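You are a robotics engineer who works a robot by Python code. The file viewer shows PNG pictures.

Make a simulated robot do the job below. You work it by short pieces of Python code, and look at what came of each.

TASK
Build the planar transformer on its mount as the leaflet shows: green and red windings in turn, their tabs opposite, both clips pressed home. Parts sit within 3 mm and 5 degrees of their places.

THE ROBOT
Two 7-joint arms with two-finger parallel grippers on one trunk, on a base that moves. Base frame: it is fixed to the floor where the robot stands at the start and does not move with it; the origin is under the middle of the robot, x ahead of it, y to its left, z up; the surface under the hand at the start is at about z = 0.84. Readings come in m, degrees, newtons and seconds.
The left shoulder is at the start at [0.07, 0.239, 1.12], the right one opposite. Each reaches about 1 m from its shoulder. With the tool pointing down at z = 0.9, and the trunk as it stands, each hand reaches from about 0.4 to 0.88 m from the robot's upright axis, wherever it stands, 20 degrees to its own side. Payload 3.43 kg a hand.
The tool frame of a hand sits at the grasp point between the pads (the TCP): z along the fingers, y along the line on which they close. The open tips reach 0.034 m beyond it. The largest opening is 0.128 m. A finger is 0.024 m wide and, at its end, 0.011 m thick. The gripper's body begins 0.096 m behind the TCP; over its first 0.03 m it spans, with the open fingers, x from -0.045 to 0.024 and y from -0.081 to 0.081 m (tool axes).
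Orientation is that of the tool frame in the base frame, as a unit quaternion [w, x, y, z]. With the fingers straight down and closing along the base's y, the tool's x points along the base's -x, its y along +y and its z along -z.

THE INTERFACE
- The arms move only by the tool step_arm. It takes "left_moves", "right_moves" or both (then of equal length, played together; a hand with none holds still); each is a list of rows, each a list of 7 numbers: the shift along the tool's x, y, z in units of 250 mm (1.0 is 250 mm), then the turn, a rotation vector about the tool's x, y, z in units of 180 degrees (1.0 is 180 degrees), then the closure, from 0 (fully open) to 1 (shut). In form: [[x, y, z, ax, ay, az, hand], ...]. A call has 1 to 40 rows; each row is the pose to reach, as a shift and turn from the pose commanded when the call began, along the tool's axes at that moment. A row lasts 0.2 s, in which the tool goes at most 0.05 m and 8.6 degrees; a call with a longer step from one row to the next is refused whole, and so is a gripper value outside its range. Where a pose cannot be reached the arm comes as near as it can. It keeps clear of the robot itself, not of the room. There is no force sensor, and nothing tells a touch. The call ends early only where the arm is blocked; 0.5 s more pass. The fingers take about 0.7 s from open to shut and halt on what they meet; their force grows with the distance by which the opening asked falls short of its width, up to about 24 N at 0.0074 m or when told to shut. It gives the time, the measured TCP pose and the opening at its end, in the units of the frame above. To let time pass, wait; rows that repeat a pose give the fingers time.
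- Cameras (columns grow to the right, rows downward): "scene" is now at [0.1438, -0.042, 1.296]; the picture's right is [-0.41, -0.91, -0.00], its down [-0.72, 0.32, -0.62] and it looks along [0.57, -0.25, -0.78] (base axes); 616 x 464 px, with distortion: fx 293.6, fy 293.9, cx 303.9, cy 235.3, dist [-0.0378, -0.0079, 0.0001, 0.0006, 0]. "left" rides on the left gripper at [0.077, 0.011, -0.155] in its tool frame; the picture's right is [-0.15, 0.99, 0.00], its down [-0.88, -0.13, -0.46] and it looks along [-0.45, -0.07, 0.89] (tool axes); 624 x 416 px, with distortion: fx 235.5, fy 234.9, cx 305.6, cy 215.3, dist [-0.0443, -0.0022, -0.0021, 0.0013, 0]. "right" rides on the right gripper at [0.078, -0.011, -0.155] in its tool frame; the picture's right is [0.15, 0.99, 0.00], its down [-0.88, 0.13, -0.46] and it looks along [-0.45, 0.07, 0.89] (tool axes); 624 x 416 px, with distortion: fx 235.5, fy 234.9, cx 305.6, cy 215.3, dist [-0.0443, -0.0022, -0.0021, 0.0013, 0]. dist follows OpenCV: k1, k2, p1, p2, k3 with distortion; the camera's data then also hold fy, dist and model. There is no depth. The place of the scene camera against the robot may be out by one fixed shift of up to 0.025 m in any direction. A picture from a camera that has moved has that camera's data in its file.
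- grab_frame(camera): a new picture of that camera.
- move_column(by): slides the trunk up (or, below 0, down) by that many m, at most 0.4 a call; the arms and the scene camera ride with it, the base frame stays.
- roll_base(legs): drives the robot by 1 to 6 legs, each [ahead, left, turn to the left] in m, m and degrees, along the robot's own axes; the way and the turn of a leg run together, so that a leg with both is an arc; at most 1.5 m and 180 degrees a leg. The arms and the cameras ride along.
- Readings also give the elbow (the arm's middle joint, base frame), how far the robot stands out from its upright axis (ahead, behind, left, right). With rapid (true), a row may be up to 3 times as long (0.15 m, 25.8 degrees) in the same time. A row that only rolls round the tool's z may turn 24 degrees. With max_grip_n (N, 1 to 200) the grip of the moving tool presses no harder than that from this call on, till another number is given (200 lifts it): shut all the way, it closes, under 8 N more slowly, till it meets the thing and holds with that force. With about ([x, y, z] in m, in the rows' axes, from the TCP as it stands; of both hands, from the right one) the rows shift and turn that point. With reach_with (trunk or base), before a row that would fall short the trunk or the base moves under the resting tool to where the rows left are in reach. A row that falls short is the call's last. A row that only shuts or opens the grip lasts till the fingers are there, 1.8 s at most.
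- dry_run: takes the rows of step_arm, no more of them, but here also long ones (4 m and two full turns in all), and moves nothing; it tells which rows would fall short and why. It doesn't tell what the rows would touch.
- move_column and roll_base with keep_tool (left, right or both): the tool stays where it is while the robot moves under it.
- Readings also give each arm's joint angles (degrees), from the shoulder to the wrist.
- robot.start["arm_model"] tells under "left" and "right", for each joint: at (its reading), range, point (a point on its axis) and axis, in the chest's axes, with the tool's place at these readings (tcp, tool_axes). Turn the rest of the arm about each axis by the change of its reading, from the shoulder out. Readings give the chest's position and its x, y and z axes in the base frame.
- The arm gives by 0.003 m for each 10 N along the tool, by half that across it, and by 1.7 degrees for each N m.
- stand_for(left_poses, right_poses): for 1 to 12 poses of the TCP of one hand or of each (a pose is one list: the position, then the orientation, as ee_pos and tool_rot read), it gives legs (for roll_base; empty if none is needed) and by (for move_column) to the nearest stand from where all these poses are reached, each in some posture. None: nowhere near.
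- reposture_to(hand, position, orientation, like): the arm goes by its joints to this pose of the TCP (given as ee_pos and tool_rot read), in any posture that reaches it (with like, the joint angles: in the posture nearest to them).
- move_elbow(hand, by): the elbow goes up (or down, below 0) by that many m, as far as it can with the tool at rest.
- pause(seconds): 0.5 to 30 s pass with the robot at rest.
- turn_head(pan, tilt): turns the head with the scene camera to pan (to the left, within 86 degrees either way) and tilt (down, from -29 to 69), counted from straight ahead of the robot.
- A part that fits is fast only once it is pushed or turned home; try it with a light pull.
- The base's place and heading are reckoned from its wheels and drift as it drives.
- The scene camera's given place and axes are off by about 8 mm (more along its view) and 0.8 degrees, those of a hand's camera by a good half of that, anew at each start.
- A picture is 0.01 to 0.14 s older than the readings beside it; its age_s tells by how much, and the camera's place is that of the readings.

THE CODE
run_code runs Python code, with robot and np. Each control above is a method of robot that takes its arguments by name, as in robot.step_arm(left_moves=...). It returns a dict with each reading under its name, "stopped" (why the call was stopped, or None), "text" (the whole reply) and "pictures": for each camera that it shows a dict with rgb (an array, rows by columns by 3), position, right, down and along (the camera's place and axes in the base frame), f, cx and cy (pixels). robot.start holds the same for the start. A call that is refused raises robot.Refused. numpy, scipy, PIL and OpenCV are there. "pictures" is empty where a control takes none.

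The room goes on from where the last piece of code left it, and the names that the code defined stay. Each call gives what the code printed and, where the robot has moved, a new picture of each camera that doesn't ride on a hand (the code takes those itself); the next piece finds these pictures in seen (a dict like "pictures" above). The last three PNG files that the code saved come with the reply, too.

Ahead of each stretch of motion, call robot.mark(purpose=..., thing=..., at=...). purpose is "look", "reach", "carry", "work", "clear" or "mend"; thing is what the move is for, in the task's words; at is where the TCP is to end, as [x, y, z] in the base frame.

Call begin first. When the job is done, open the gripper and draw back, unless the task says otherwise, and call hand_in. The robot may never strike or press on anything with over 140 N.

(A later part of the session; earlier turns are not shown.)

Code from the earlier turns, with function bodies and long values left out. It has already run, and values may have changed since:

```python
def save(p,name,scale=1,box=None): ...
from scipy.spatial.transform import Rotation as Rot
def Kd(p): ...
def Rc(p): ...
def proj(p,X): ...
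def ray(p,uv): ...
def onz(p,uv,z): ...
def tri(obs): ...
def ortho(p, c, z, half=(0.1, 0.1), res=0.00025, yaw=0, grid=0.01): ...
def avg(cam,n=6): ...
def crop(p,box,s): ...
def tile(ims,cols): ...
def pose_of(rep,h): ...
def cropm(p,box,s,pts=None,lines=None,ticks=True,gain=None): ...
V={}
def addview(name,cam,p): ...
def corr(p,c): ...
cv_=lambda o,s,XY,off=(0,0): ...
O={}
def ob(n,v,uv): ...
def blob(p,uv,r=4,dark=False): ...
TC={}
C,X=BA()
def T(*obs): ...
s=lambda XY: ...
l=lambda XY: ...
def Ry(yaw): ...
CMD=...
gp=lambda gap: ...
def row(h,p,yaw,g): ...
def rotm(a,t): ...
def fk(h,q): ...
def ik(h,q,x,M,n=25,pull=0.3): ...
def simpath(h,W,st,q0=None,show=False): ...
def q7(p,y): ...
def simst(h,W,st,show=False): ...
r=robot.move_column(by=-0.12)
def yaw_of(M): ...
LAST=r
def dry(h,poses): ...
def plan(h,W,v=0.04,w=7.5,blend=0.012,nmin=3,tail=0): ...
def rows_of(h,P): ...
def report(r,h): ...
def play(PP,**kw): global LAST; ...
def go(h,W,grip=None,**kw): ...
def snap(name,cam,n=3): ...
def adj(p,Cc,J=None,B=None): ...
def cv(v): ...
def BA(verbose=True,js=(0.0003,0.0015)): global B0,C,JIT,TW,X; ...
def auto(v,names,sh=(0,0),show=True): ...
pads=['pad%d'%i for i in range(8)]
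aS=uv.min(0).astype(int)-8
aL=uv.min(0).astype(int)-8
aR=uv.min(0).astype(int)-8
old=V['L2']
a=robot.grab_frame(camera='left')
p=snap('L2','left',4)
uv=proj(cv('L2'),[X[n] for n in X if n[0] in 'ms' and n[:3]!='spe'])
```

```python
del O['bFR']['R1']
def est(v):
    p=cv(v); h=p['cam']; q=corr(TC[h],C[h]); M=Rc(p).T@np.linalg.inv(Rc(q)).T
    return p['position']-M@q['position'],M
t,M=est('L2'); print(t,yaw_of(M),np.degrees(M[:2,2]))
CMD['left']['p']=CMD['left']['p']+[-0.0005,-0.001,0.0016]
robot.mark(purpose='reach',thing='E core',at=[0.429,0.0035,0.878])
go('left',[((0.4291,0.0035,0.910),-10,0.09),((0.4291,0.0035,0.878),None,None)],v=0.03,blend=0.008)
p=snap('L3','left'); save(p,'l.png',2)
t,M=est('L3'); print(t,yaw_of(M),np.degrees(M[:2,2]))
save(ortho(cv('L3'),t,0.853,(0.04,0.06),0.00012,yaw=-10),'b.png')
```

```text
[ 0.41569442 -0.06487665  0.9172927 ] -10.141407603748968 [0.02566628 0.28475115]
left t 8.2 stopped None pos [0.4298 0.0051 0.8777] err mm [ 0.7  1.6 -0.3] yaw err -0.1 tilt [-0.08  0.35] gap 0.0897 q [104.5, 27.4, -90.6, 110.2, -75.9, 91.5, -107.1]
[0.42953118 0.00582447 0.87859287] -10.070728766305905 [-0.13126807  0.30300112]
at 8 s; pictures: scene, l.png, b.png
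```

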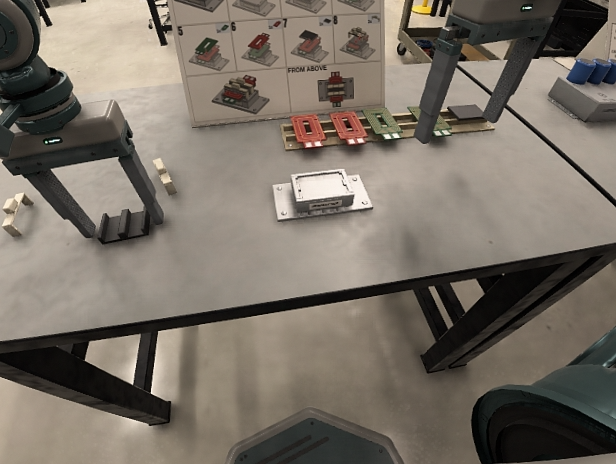

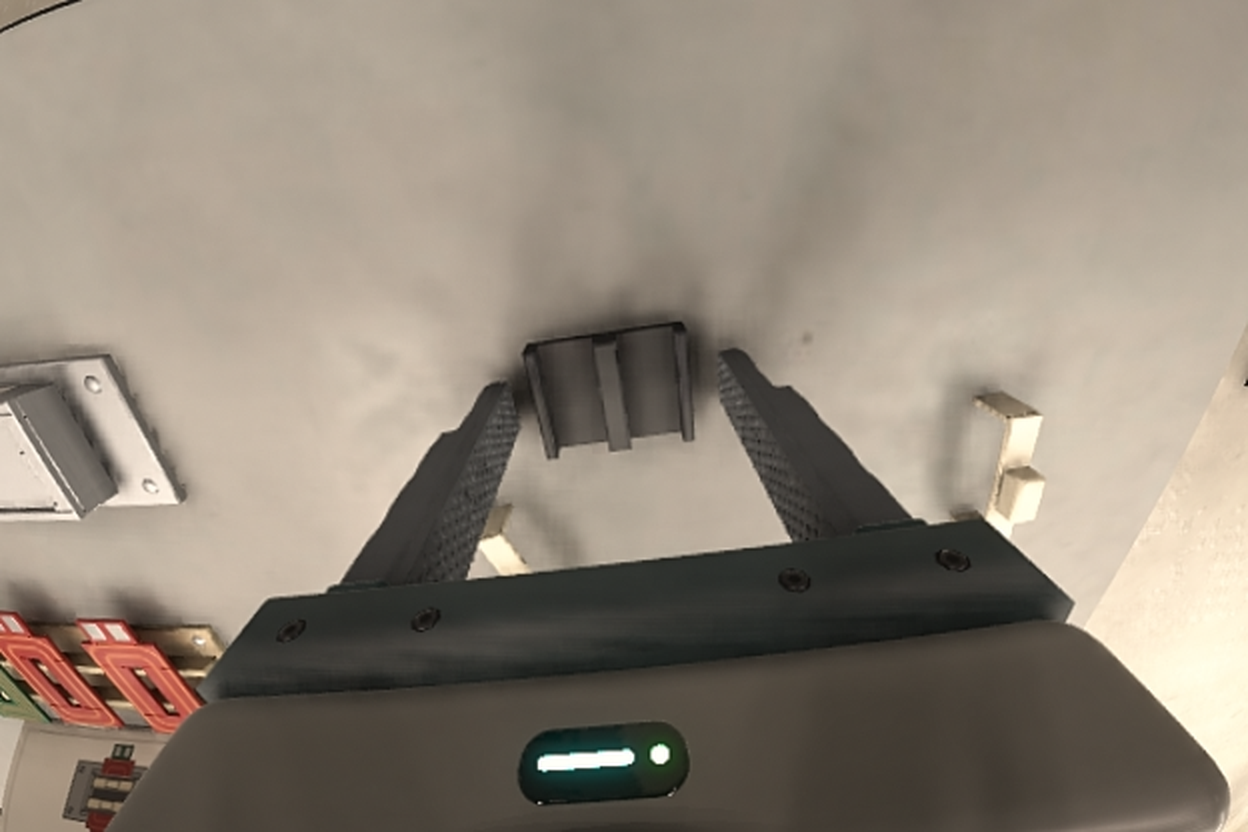

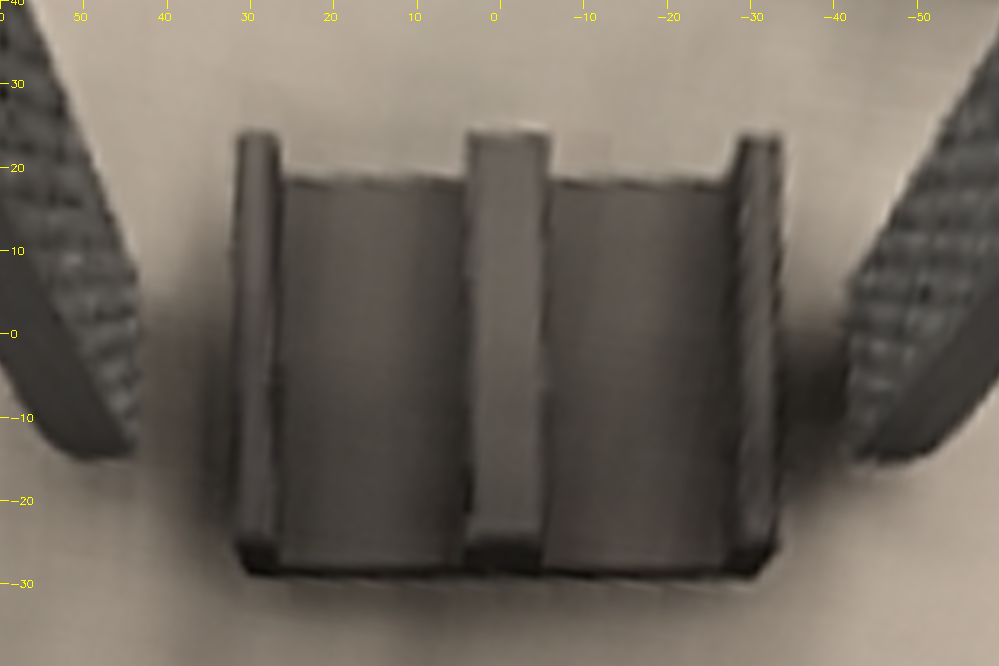

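```python
def grip(h,gap,n=None,tail=0):
    c=CMD[h]; P=np.array([np.r_[c['p'],c['yaw'],gp(gap)]]*(1+tail))
    return play({h:P},**({'max_grip_n':n} if n else {}))
r=grip('left',0.0,15)
snap('L4','left',2)
if 0.060<r['left_finger_gap']<0.068:
    robot.mark(purpose='carry',thing='E core',at=[0.358,-0.289,0.913])
    go('left',[((0.4291,0.0035,0.93),None,None),((0.39,-0.15,0.945),-13,None),((0.358,-0.2888,0.935),-15.3,None),((0.358,-0.2888,0.913),None,None)],v=0.035,blend=0.012,tail=1)
    p=snap('L5','left'); save(p,'l.png',2); snap('R5','right'); snap('S5','scene')
    t,M=est('L5'); print(t,yaw_of(M),np.degrees(M[:2,2]))
    save(V['R5'],'r.png',2)
```

```text
left t 9.4 stopped None pos [0.4295 0.0051 0.8781] err mm [0.4 1.6 0.1] yaw err -0.1 tilt [0.02 0.23] gap 0.0658 q [104.6, 27.5, -90.5, 110.4, -76.0, 91.5, -107.0]
left t 12.7 stopped None pos [ 0.3577 -0.2898  0.9133] err mm [-0.3 -1.   0.3] yaw err -0.1 tilt [-0.08  0.24] gap 0.0658 q [109.5, -11.2, -87.7, 84.5, -70.9, 90.4, -99.1]
[ 0.35741354 -0.28784393  0.91501493] -15.49190641597027 [-0.01732837  0.11534988]
at 13 s; pictures: scene, l.png, r.png
```

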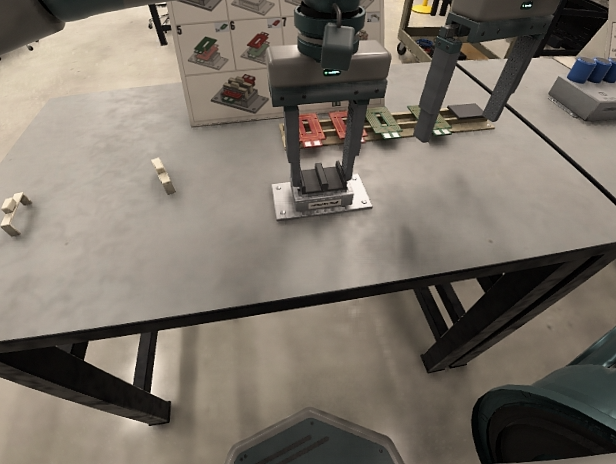

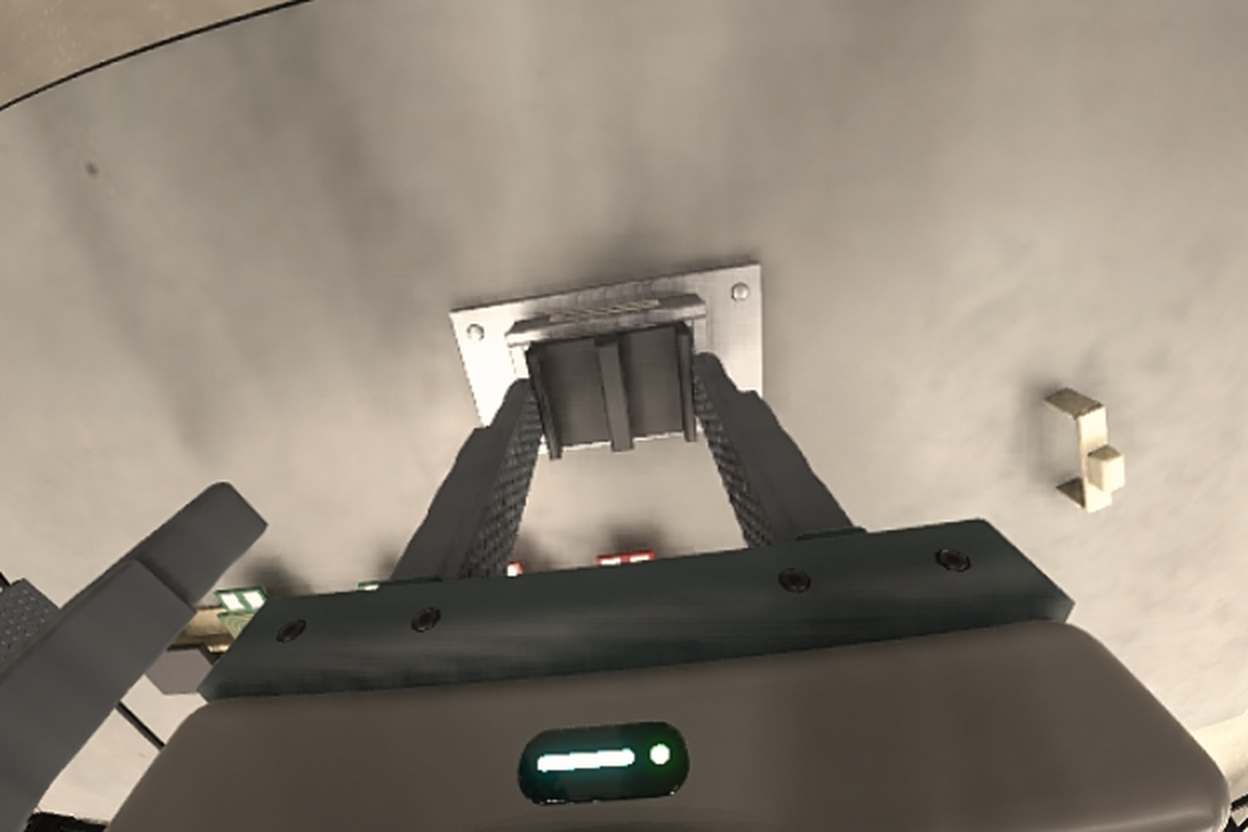

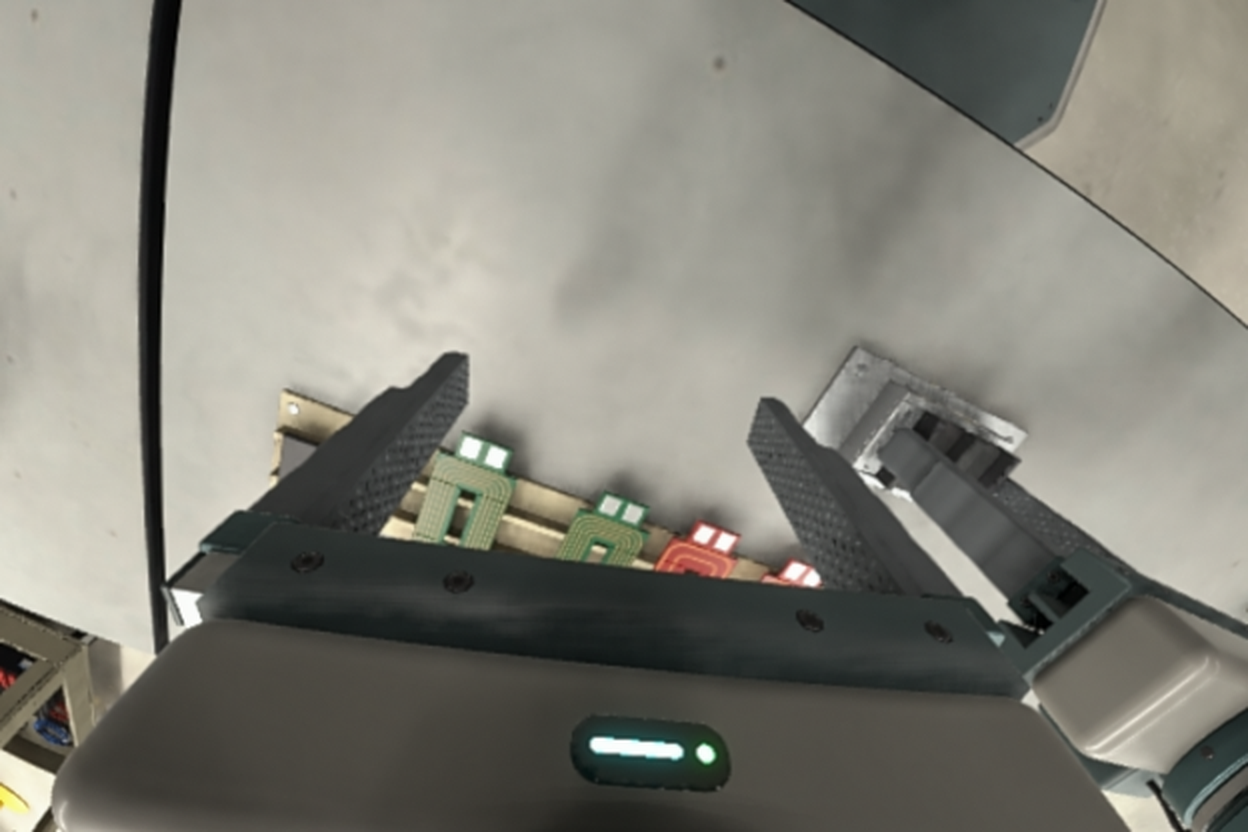

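```python
MP=[n for n in X if n[0] in 'msb' and n[:3]!='spe']
save(cropm(V['L5'],(215,122,395,242),8,pts=proj(cv('L5'),[X[n] for n in MP])),'a.png')
save(cropm(V['S5'],(265,150,380,228),12,pts=proj(cv('S5'),[X[n] for n in MP])),'b.png')
save(cropm(V['L3'],(0,165,105,265),10,pts=proj(cv('L3'),[X[n] for n in MP])),'c.png')
```

```text
at 13 s; pictures: a.png, b.png, c.png
```

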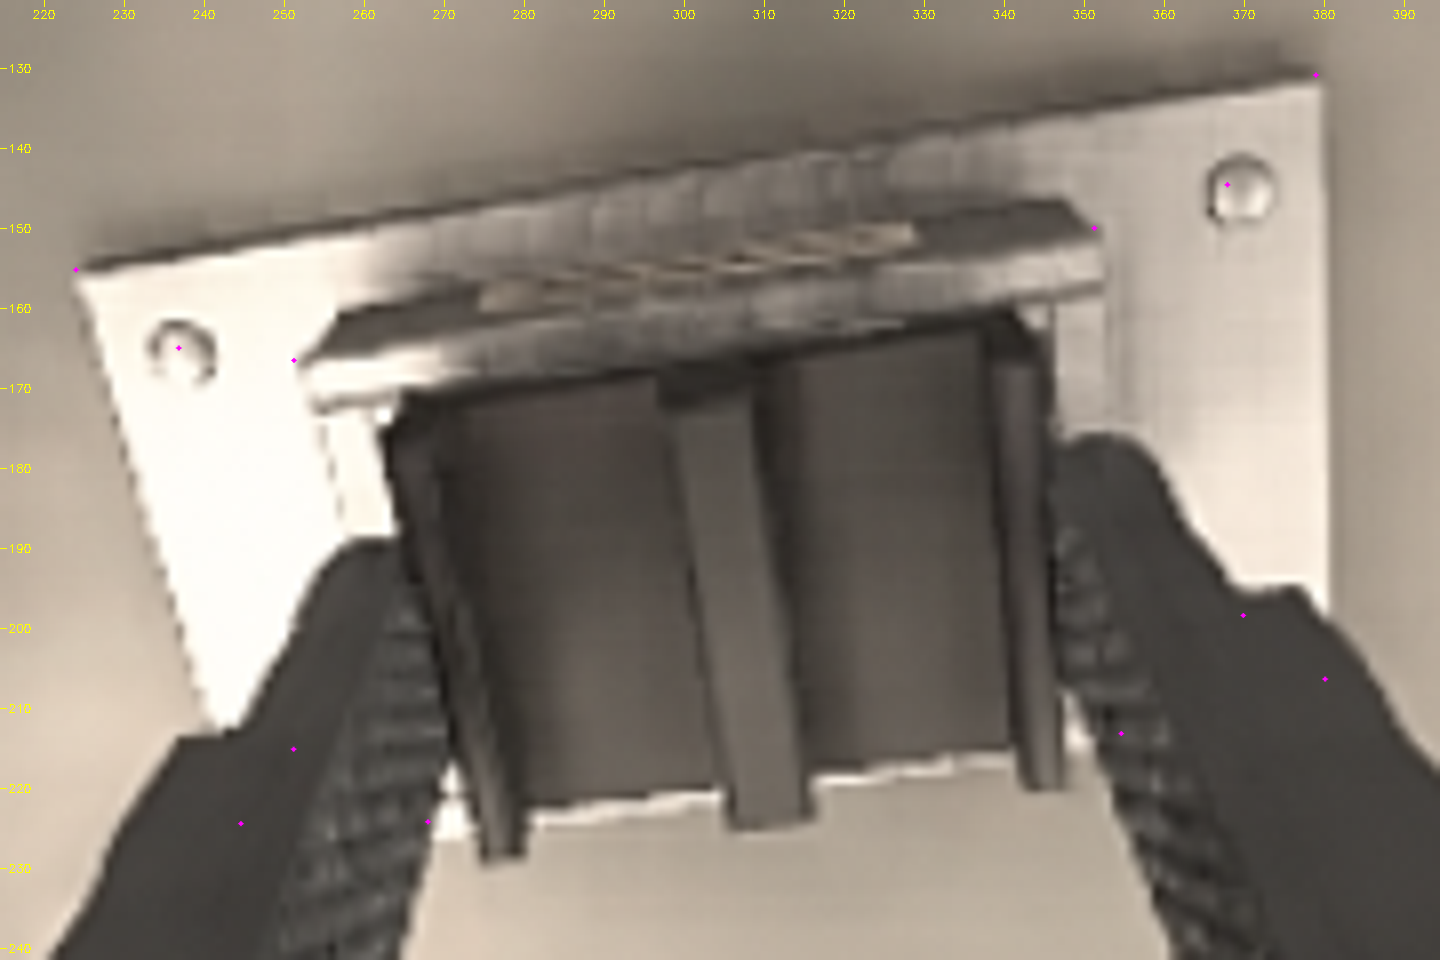

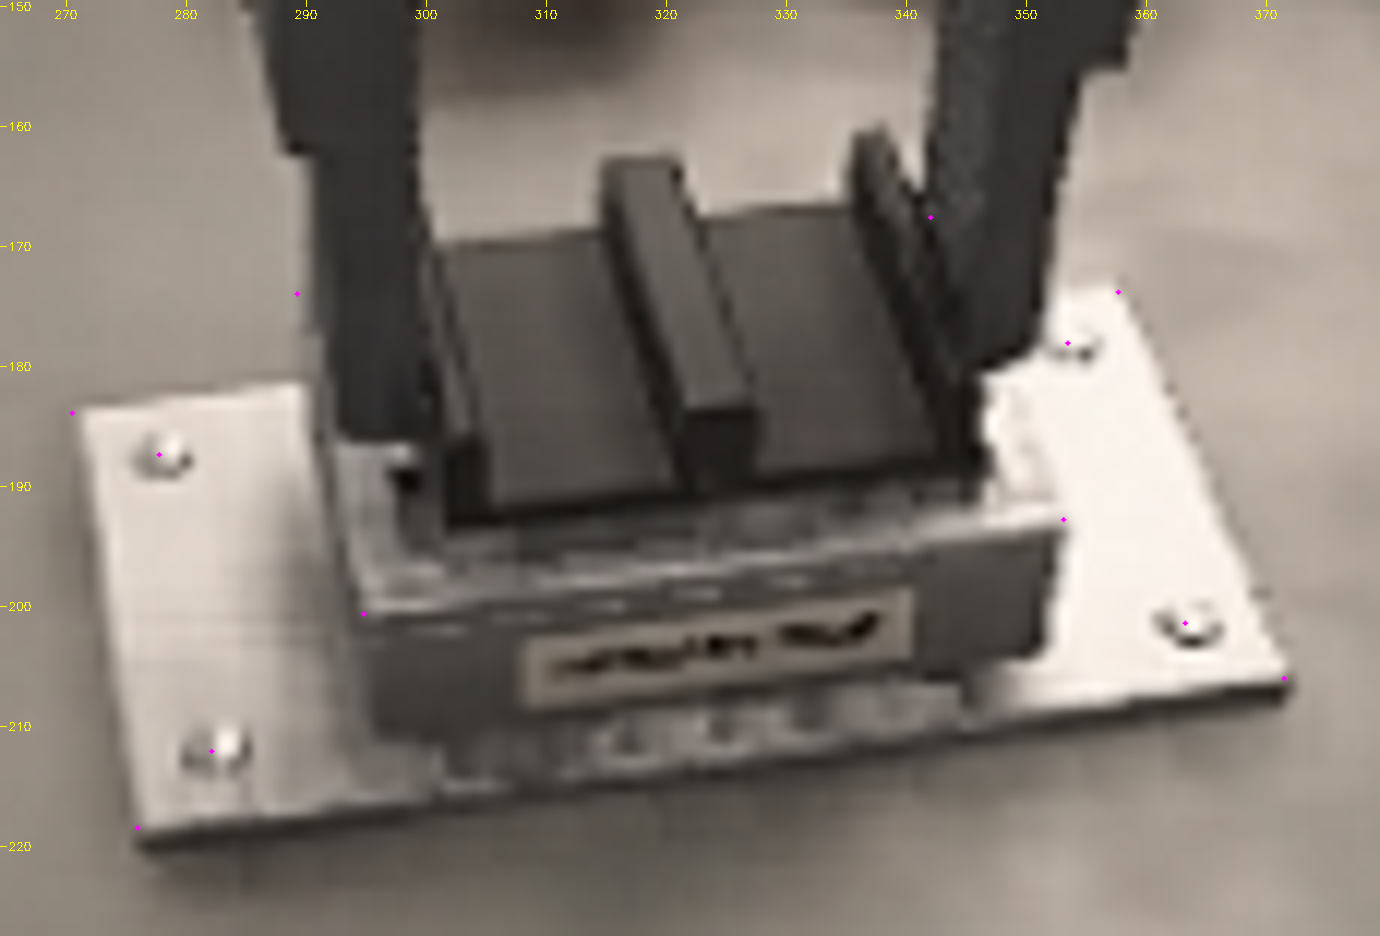

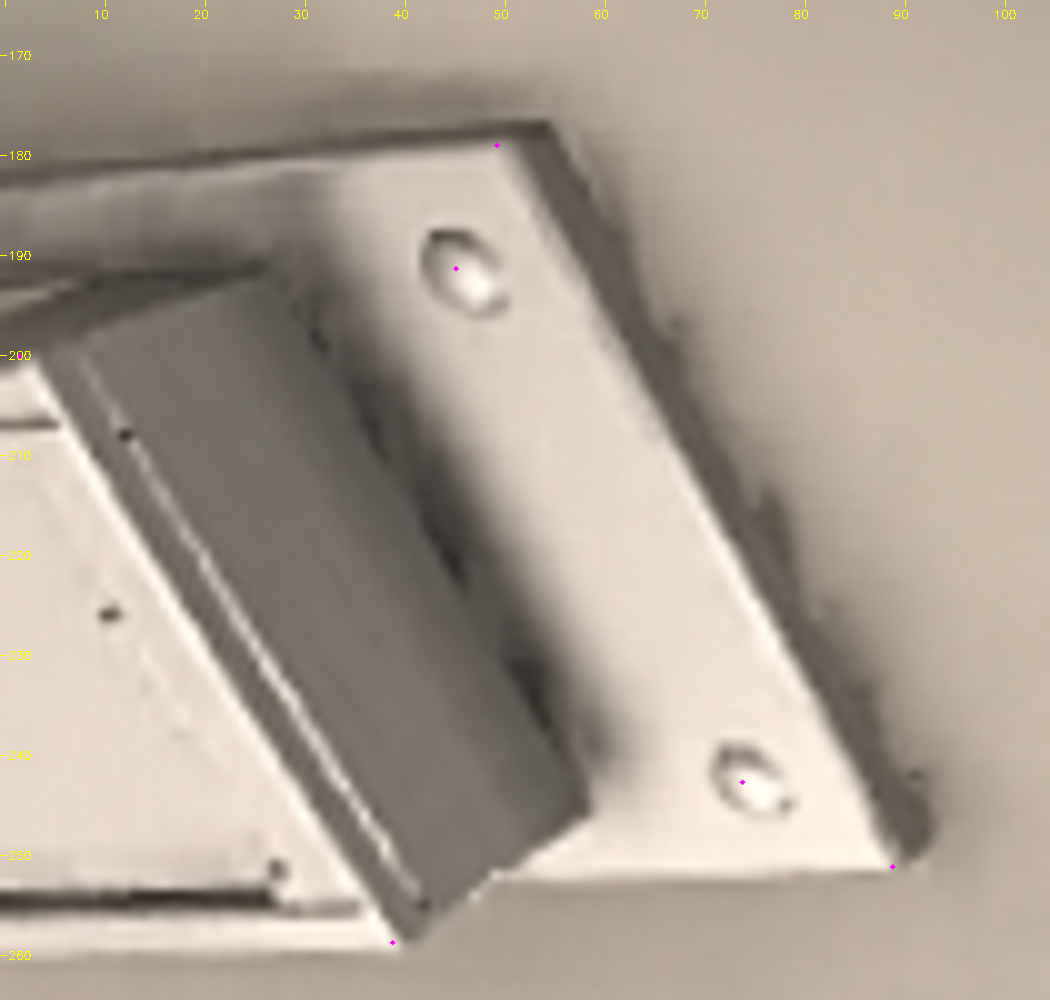

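```python
def picks(v,o,s,off=(0,0),**kw):
    for n,XY in kw.items(): ob(n,v,cv_(o,s,XY,off))
picks('L5',(215,122),8,mNR=(76,275),mNL=(1323,80),sNR=(182,353),sNL=(1241,190),bNR=(299,363),bNL=(1101,231),cNR=(668,407),cNL=(752,395),cFR=(727,832),cFL=(815,822))
picks('S5',(265,150),12,mFL=(78,409),mNL=(139,833),mNR=(1292,679),mFR=(1119,283),sFL=(163,455),sNL=(217,750),sNR=(1189,624),sFR=(1072,343),bNL=(366,613),bNR=(1064,524),cNL=(688,410),cNR=(753,404),cFL=(607,160),cFR=(675,155))
picks('L3',(0,165),10,mNL=(501,146),mFL=(893,869),sNL=(465,272),sFL=(752,781),bNL=(32,360),bFL=(402,947))
auto('L3',pads[:2]+['speck']);auto('L5',pads[6:]+['speck2']);auto('S5',pads[4:6]+['speck'])
BA(True,js=(0.0007,0.002))
MY=-15.3
def mount_c(): return np.mean([X[n] for n in MP if n!='bFR' and n!='bNL'],0)
def inM(P):
    c=mount_c(); Q=Rot.from_euler('z',MY,degrees=True).as_matrix(); return np.round((np.array(P)-[c[0],c[1],0])@Q*1000,1)
print(mount_c())
for n in MP+['cNL','cNR','cFL','cFR']: print(n,inM(X[n]))
t,M=est('L5');print('tool',inM(t),yaw_of(M))
c=mount_c()
save(tile([ortho(cv('L5'),c,z,(0.04,0.05),0.00013,yaw=MY) for z in (0.866,t[2]-0.025)]+[ortho(cv(v),c,0.866,(0.04,0.05),0.00013,yaw=MY) for v in('L2','R1')],2),'a.png')
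```

```text
L3 pad0 [ 1.1 -0. ]; L3 pad1 [1.3 0. ]; L3 speck [ 1.  -0.4]; 
L5 pad6 [-0.5  0.9]; L5 pad7 [-0.4  1.1]; L5 speck2 [-0.2  0.5]; 
S5 pad4 [ 0.1 -0.2]; S5 pad5 [ 0.1 -0.2]; S5 speck [-0.1  0.2]; 
cost 46.8 417 166 w 0.0116 B0 [ 0.0003  0.0003 -0.0007]
scene [ 1.9 -7.3 14.8] [0.17 0.36 1.17] sd [1.2 1.7 1. ] [0.22 0.14 0.13]
left [-1.9 -1.5  0.1] [-0.44  0.24  0.2 ] sd [0.6 0.6 0.7] [0.17 0.13 0.1 ]
right [-1.3 -0.7 -4.6] [ 0.51  0.11 -0.15] sd [0.7 0.8 0.7] [0.22 0.17 0.12]
S0 [-0.1 -0.3 -0.1] [-0.04  0.   -0.03]
L0 [ 0.3 -0.1  0.5] [-0.06 -0.04  0.  ]
R0 [-0.2  0.4 -0. ] [0.04 0.06 0.04]
S1 [-0.1 -0.   0. ] [ 0.01 -0.01  0.02]
L1 [0.6 0.1 0. ] [ 0.01 -0.12 -0.01]
R1 [-0.2  0.2  0.3] [0.02 0.03 0.03]
L2 [-0.3  0.2 -0.2] [0.03 0.02 0.1 ]
S2 [-0.1  0.   0.1] [ 0.02 -0.01  0.01]
L3 [-0.1 -0.2  0.1] [-0.08 -0.04 -0.1 ]
L5 [-0.2 -0.5 -0.6] [0.06 0.07 0.05]
S5 [ 0.3  0.3 -0.1] [ 0.02  0.   -0.03]
mFL [ 0.4156 -0.2269  0.8431] [0.6 0.6 0.9] {'S0': 0.5, 'R0': 0.2, 'L0': 0.7, 'L1': 0.4, 'L2': 0.1, 'S5': 0.2, 'L3': 0.4}
mFR [ 0.3761 -0.3709  0.8425] [0.7 0.7 1.2] {'S0': 0.3, 'R0': 0.2, 'L0': 0.2, 'S5': 0.4}
mNR [ 0.301  -0.35    0.8417] [0.6 0.6 1. ] {'S0': 0.5, 'R0': 0.4, 'L0': 0.1, 'L1': 0.2, 'L2': 0.3, 'L5': 0.2, 'S5': 0.1}
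mNL [ 0.3401 -0.2066  0.8427] [0.6 0.6 0.9] {'S0': 0.2, 'R0': 0.1, 'L0': 0.6, 'L2': 0.3, 'L5': 0.2, 'S5': 0.5, 'L3': 0.3}
sFL [ 0.402  -0.2343  0.8432] [0.6 0.6 0.9] {'S0': 0.4, 'R0': 0.1, 'L0': 0.3, 'S1': 0.2, 'L1': 0.3, 'L2': 0.2, 'S5': 0.0, 'L3': 0.2}
sFR [ 0.3683 -0.3579  0.8431] [0.7 0.7 1.1] {'S0': 0.6, 'R0': 0.4, 'L0': 0.3, 'S1': 0.3, 'L1': 0.1, 'S5': 0.1}
sNR [ 0.3143 -0.3431  0.8427] [0.6 0.6 1. ] {'S0': 0.5, 'R0': 0.3, 'L0': 0.2, 'S1': 0.2, 'L1': 0.1, 'R1': 0.3, 'L5': 0.0, 'S5': 0.1}
sNL [ 0.348  -0.2196  0.8432] [0.6 0.5 0.9] {'S0': 0.2, 'R0': 0.5, 'L0': 0.1, 'S1': 0.2, 'L1': 0.3, 'L2': 0.1, 'L5': 0.4, 'S5': 0.2, 'L3': 0.1}
pad0 [ 0.4746 -0.3227  0.8558] [0.6 0.6 0.9] {'S0': 0.1, 'R0': 0.0, 'L0': 0.1, 'S1': 0.0, 'L1': 0.1, 'L2': 0.1, 'S2': 0.0, 'L3': 0.0}
pad1 [ 0.4703 -0.3393  0.8556] [0.6 0.6 0.9] {'S0': 0.1, 'R0': 0.1, 'L0': 0.0, 'S1': 0.1, 'L1': 0.2, 'L2': 0.3, 'S2': 0.1, 'L3': 0.1}
pad2 [ 0.45   -0.3993  0.8557] [0.7 0.6 1. ] {'S0': 0.1, 'R0': 0.1, 'L0': 0.1, 'S1': 0.1, 'L1': 0.0, 'R1': 0.1, 'L2': 0.0, 'S2': 0.1}
pad3 [ 0.4455 -0.4158  0.8555] [0.7 0.6 1. ] {'S0': 0.1, 'R0': 0.1, 'L0': 0.0, 'S1': 0.0, 'L1': 0.0, 'R1': 0.1, 'L2': 0.1, 'S2': 0.2}
pad4 [ 0.4351 -0.4691  0.8555] [0.7 0.7 1. ] {'S0': 0.1, 'R0': 0.1, 'L0': 0.1, 'S1': 0.1, 'L1': 0.1, 'R1': 0.1, 'L2': 0.0, 'S2': 0.1, 'S5': 0.1}
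pad5 [ 0.4306 -0.4856  0.8554] [0.7 0.7 1. ] {'S0': 0.1, 'R0': 0.1, 'L0': 0.2, 'S1': 0.1, 'L1': 0.1, 'R1': 0.1, 'L2': 0.0, 'S2': 0.2, 'S5': 0.1}
pad6 [ 0.4035 -0.5649  0.8554] [0.8 0.8 1.1] {'S0': 0.1, 'R0': 0.1, 'L1': 0.0, 'R1': 0.1, 'L5': 0.2}
pad7 [ 0.3992 -0.5814  0.8554] [0.9 0.8 1.2] {'S0': 0.1, 'R0': 0.0, 'L1': 0.1, 'R1': 0.1, 'L5': 0.1}
speck [0.4349 0.0904 0.8374] [0.8 0.8 1.4] {'S0': 0.1, 'L0': 0.2, 'R0': 0.4, 'S1': 0.1, 'L1': 0.2, 'L2': 0.1, 'S2': 0.0, 'L3': 0.1, 'S5': 0.1}
speck2 [ 0.1733 -0.4691  0.8371] [0.8 0.7 1.2] {'L1': 0.3, 'R1': 0.0, 'L5': 0.1}
bNL [ 0.34   -0.2382  0.8663] [0.5 0.5 0.8] {'L2': 0.3, 'S0': 0.6, 'S1': 0.3, 'L1': 0.3, 'L5': 0.4, 'S5': 0.2, 'L3': 0.2}
bFL [ 0.3994 -0.2548  0.8658] [0.6 0.7 0.9] {'L2': 0.3, 'S0': 0.1, 'S1': 0.3, 'L1': 0.6, 'L3': 0.2}
bFR [ 0.3757 -0.3375  0.8674] [0.7 1.  1.1] {'L2': 0.3, 'S0': 0.4, 'S1': 0.1}
bNR [ 0.3176 -0.3233  0.866 ] [0.6 0.6 0.9] {'L2': 0.2, 'S0': 0.2, 'S1': 0.4, 'R1': 0.3, 'L5': 0.1, 'S5': 0.4}
cNR [ 0.3327 -0.2853  0.8876] [0.8 0.6 1.5] {'L5': 0.2, 'S5': 0.3}
cNL [ 0.3348 -0.2773  0.8882] [0.8 0.6 1.5] {'L5': 0.3, 'S5': 0.5}
cFR [ 0.3802 -0.2999  0.8863] [1.3 0.8 1.9] {'L5': 0.0, 'S5': 0.0}
cFL [ 0.3824 -0.2904  0.8874] [1.3 0.7 1.9] {'L5': 0.2, 'S5': 0.5}
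[ 0.35824869 -0.2887421   0.84739571]
mFL [ 39.   74.8 843.1]
mFR [ 38.9 -74.5 842.5]
mNR [-39.1 -74.2 841.7]
mNL [-39.2  74.4 842.7]
sFL [ 27.8  64.  843.2]
sFR [ 27.9 -64.  843.1]
sNR [-28.  -64.  842.7]
sNL [-28.1  64.  843.2]
bNL [-30.9  44.  866.3]
bFL [ 30.7  43.6 865.8]
bFR [ 29.7 -42.5 867.4]
bNR [-30. -44. 866.]
cNL [-25.6   4.9 888.2]
cNR [-25.5  -3.4 887.6]
cFL [ 23.7   4.7 887.4]
cFR [ 24.2  -5.  886.3]
tool [-1.300e+00  3.000e-01  9.143e+02] -15.445358981506313
at 13 s; pictures: a.png
```

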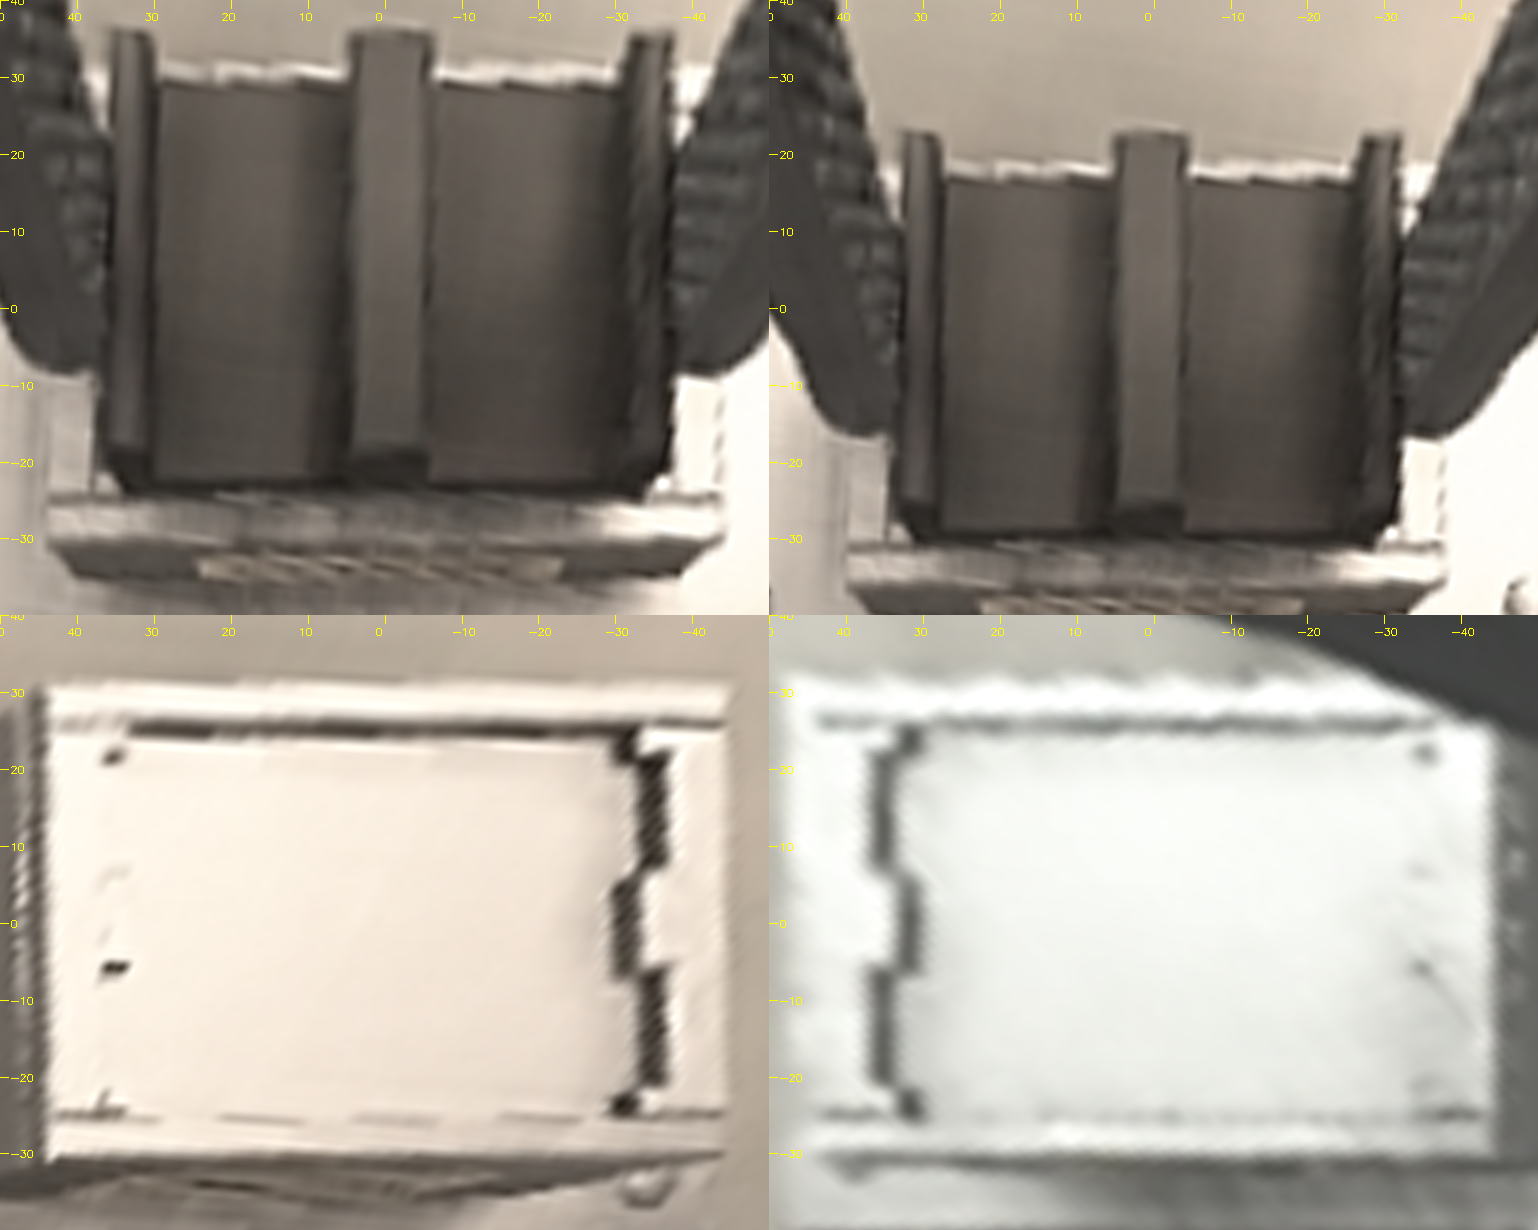

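```python
QM=Rot.from_euler('z',MY,degrees=True).as_matrix()
p0=CMD['left']['p']+QM@[0.001,-0.0003,0]
robot.mark(purpose='carry',thing='E core',at=(p0+[0,0,-0.011]).tolist())
go('left',[(p0+[0,0,-0.003],-15.2,None),(p0+[0,0,-0.0112],None,None)],v=0.004,blend=0.001,tail=1)
snap('L6','left');snap('S6','scene');snap('R6','right')
t,M=est('L6');print('tool',inM(t),yaw_of(M))
save(cropm(V['L6'],(215,122,395,242),8,pts=proj(cv('L6'),[X[n] for n in MP])),'a.png')
save(cropm(V['S6'],(265,150,380,228),12,pts=proj(cv('S6'),[X[n] for n in MP])),'b.png')
```

```text
left t 13.9 stopped None pos [ 0.3587 -0.2882  0.904 ] err mm [-0.2  1.2  2.2] yaw err -0.09 tilt [0.03 0.23] gap 0.0658 q [108.8, -11.2, -88.3, 85.0, -71.7, 89.7, -98.8]
tool [-6.000e-01  9.000e-01  9.045e+02] -15.355597089702929
at 14 s; pictures: scene, a.png, b.png
```

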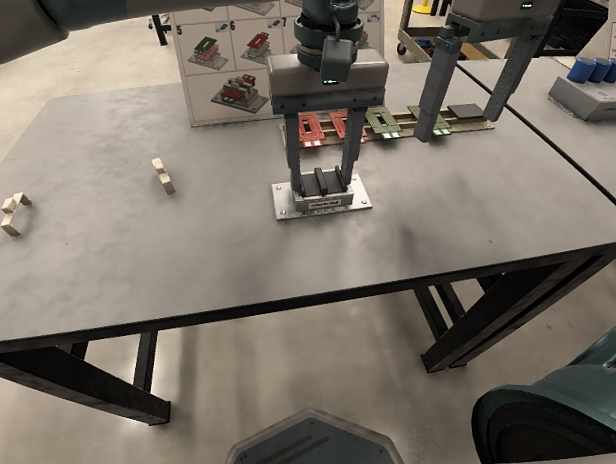

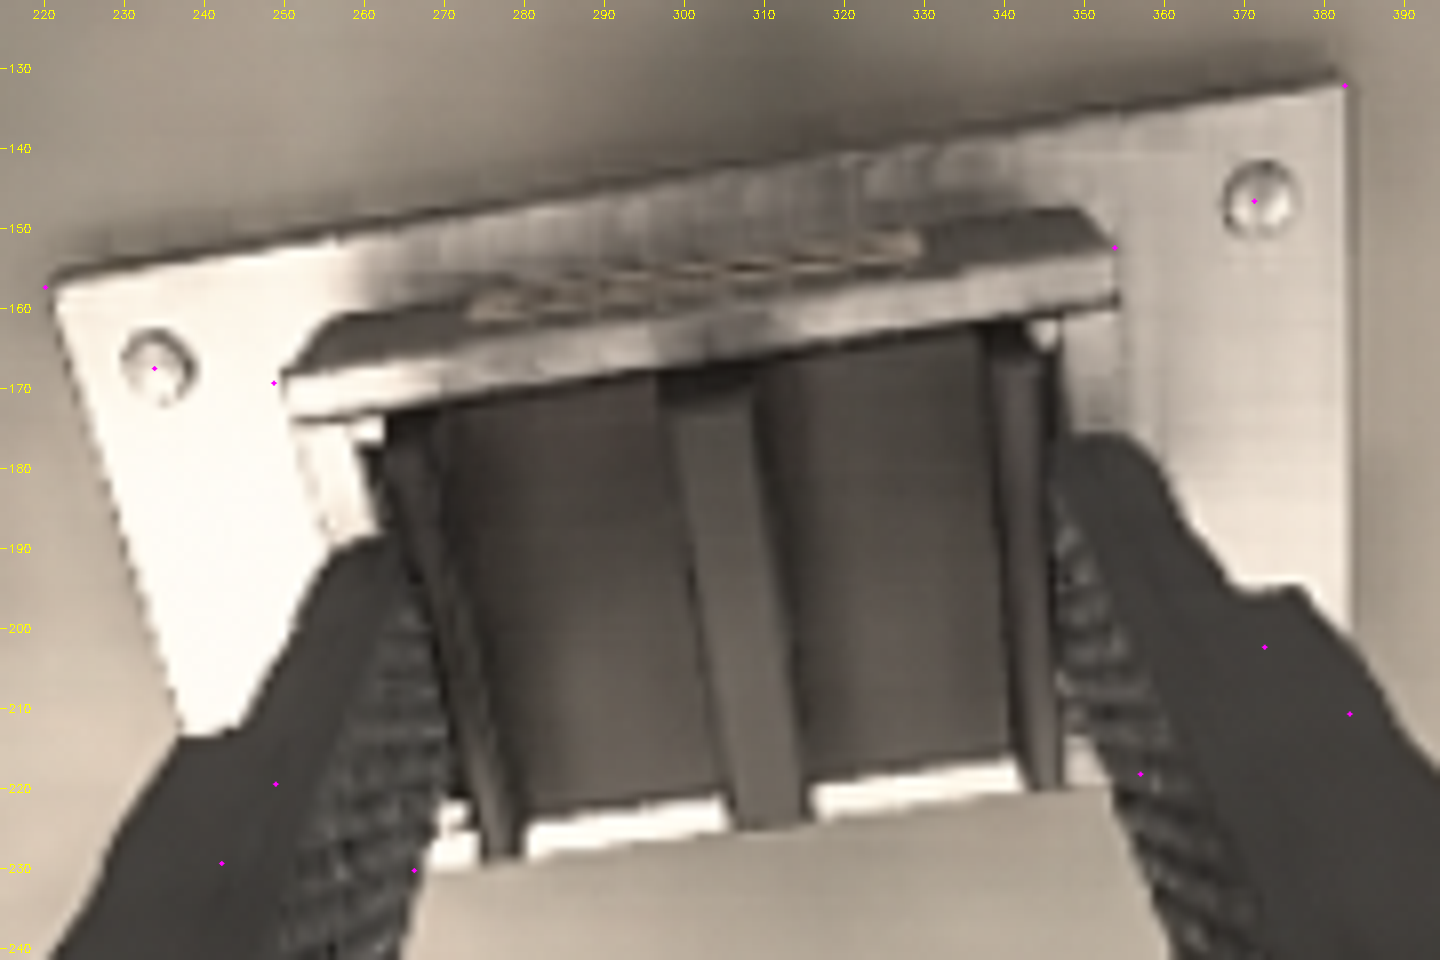

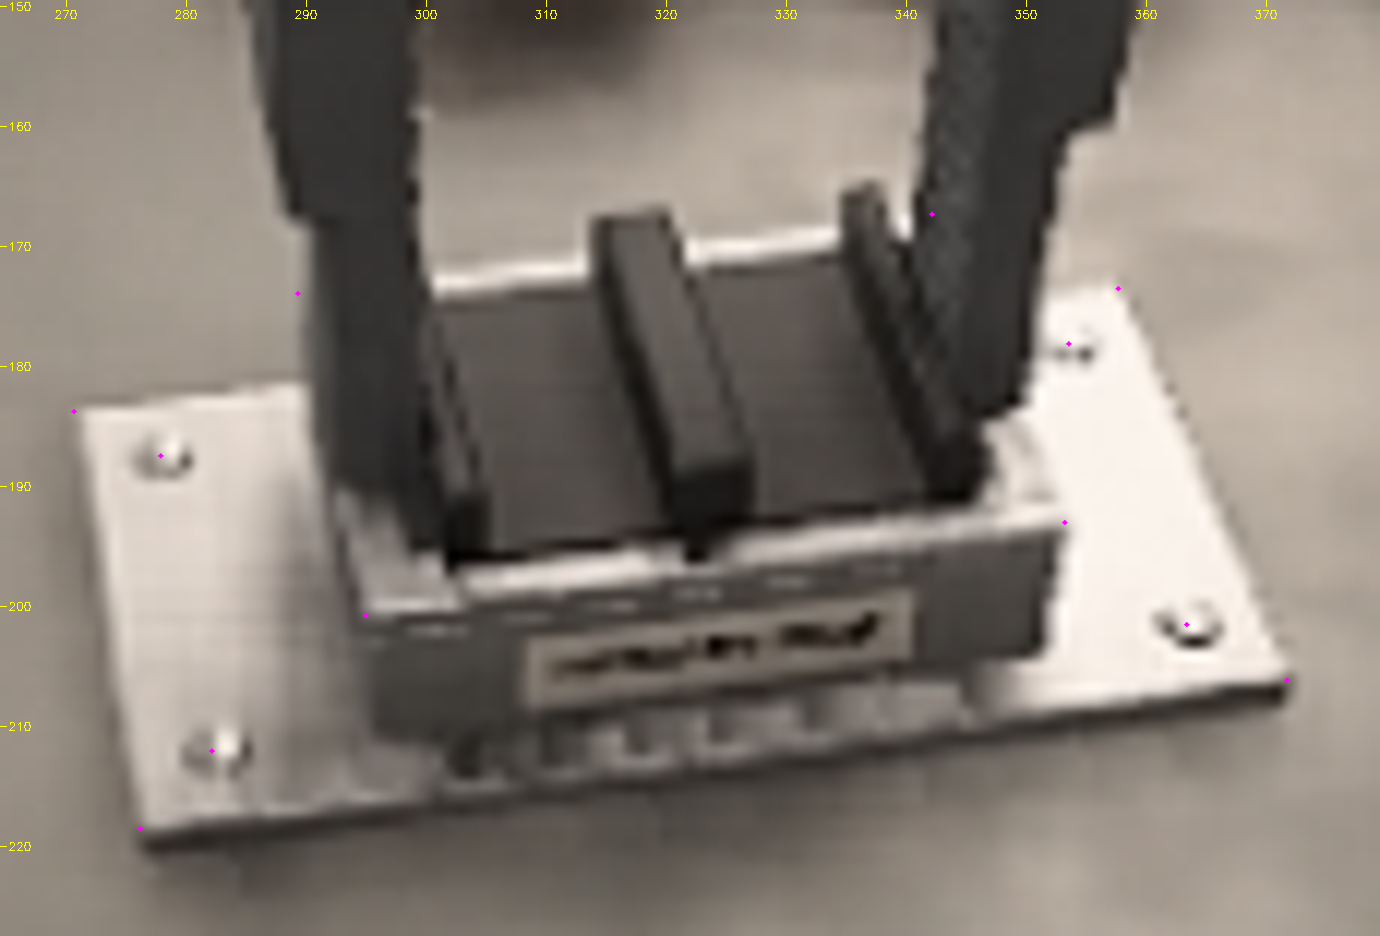

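```python
picks('L6',(215,122),8,mNR=(52,281),mNL=(1346,82),sNR=(158,365),sNL=(1260,199),bNR=(281,376),bNL=(1116,249))
robot.mark(purpose='clear',thing='E core',at=[0.435,-0.055,0.935])
grip('left',0.082)
p0=CMD['left']['p']
go('left',[(p0+[0,0,0.045],None,None),((0.435,-0.055,0.935),-15.3,0.05)],v=0.04)
# green 2 tab
tab=(X['pad6']+X['pad7'])/2; print(tab)
CMD['right']['p']=np.mean([CMD['right']['p'],pose_of(LAST,'right')[0],est('R1')[0]],0); print(CMD['right'],pose_of(LAST,'right')[0],est('R1')[0],yaw_of(est('R1')[1]))
g=tab+QM@[-0.004,0,0]
robot.mark(purpose='reach',thing='green winding',at=[g[0],g[1],0.912])
go('right',[((g[0],g[1],0.93),MY,0.056),((g[0],g[1],0.912),None,None)],v=0.035)
snap('R7','right');snap('L7','left');snap('S7','scene')
save(V['R7'],'r.png',2);save(V['L7'],'l.png',2)
```

```text
left t 14.5 stopped None pos [ 0.3582 -0.2879  0.9038] err mm [-0.7  1.5  2. ] yaw err 0.03 tilt [ 0.11 -0.02] gap 0.0816 q [108.7, -11.0, -88.3, 85.2, -71.7, 89.6, -98.7]
left t 17.1 stopped None pos [ 0.4358 -0.0534  0.9347] err mm [ 0.8  1.6 -0.3] yaw err -0.1 tilt [-0.11  0.02] gap 0.0506 q [108.5, 19.2, -87.0, 101.4, -71.2, 95.2, -111.7]
[ 0.40137258 -0.57317713  0.8554015 ]
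{'p': array([ 0.3226784 , -0.49931017,  0.96454359]), 'yaw': -0.11470611204379476, 'g': 0.0} [ 0.3223 -0.4991  0.9636] [ 0.32263519 -0.4997305   0.96373076] -0.13358049263419927
right t 19.7 stopped None pos [ 0.3959 -0.5699  0.9127] err mm [-1.6  2.2  0.7] yaw err 0.24 tilt [0.05 0.34] gap 0.0568 q [-19.2, 120.7, 17.9, 105.9, -62.9, 78.4, -141.9]
at 20 s; pictures: scene, r.png, l.png
```

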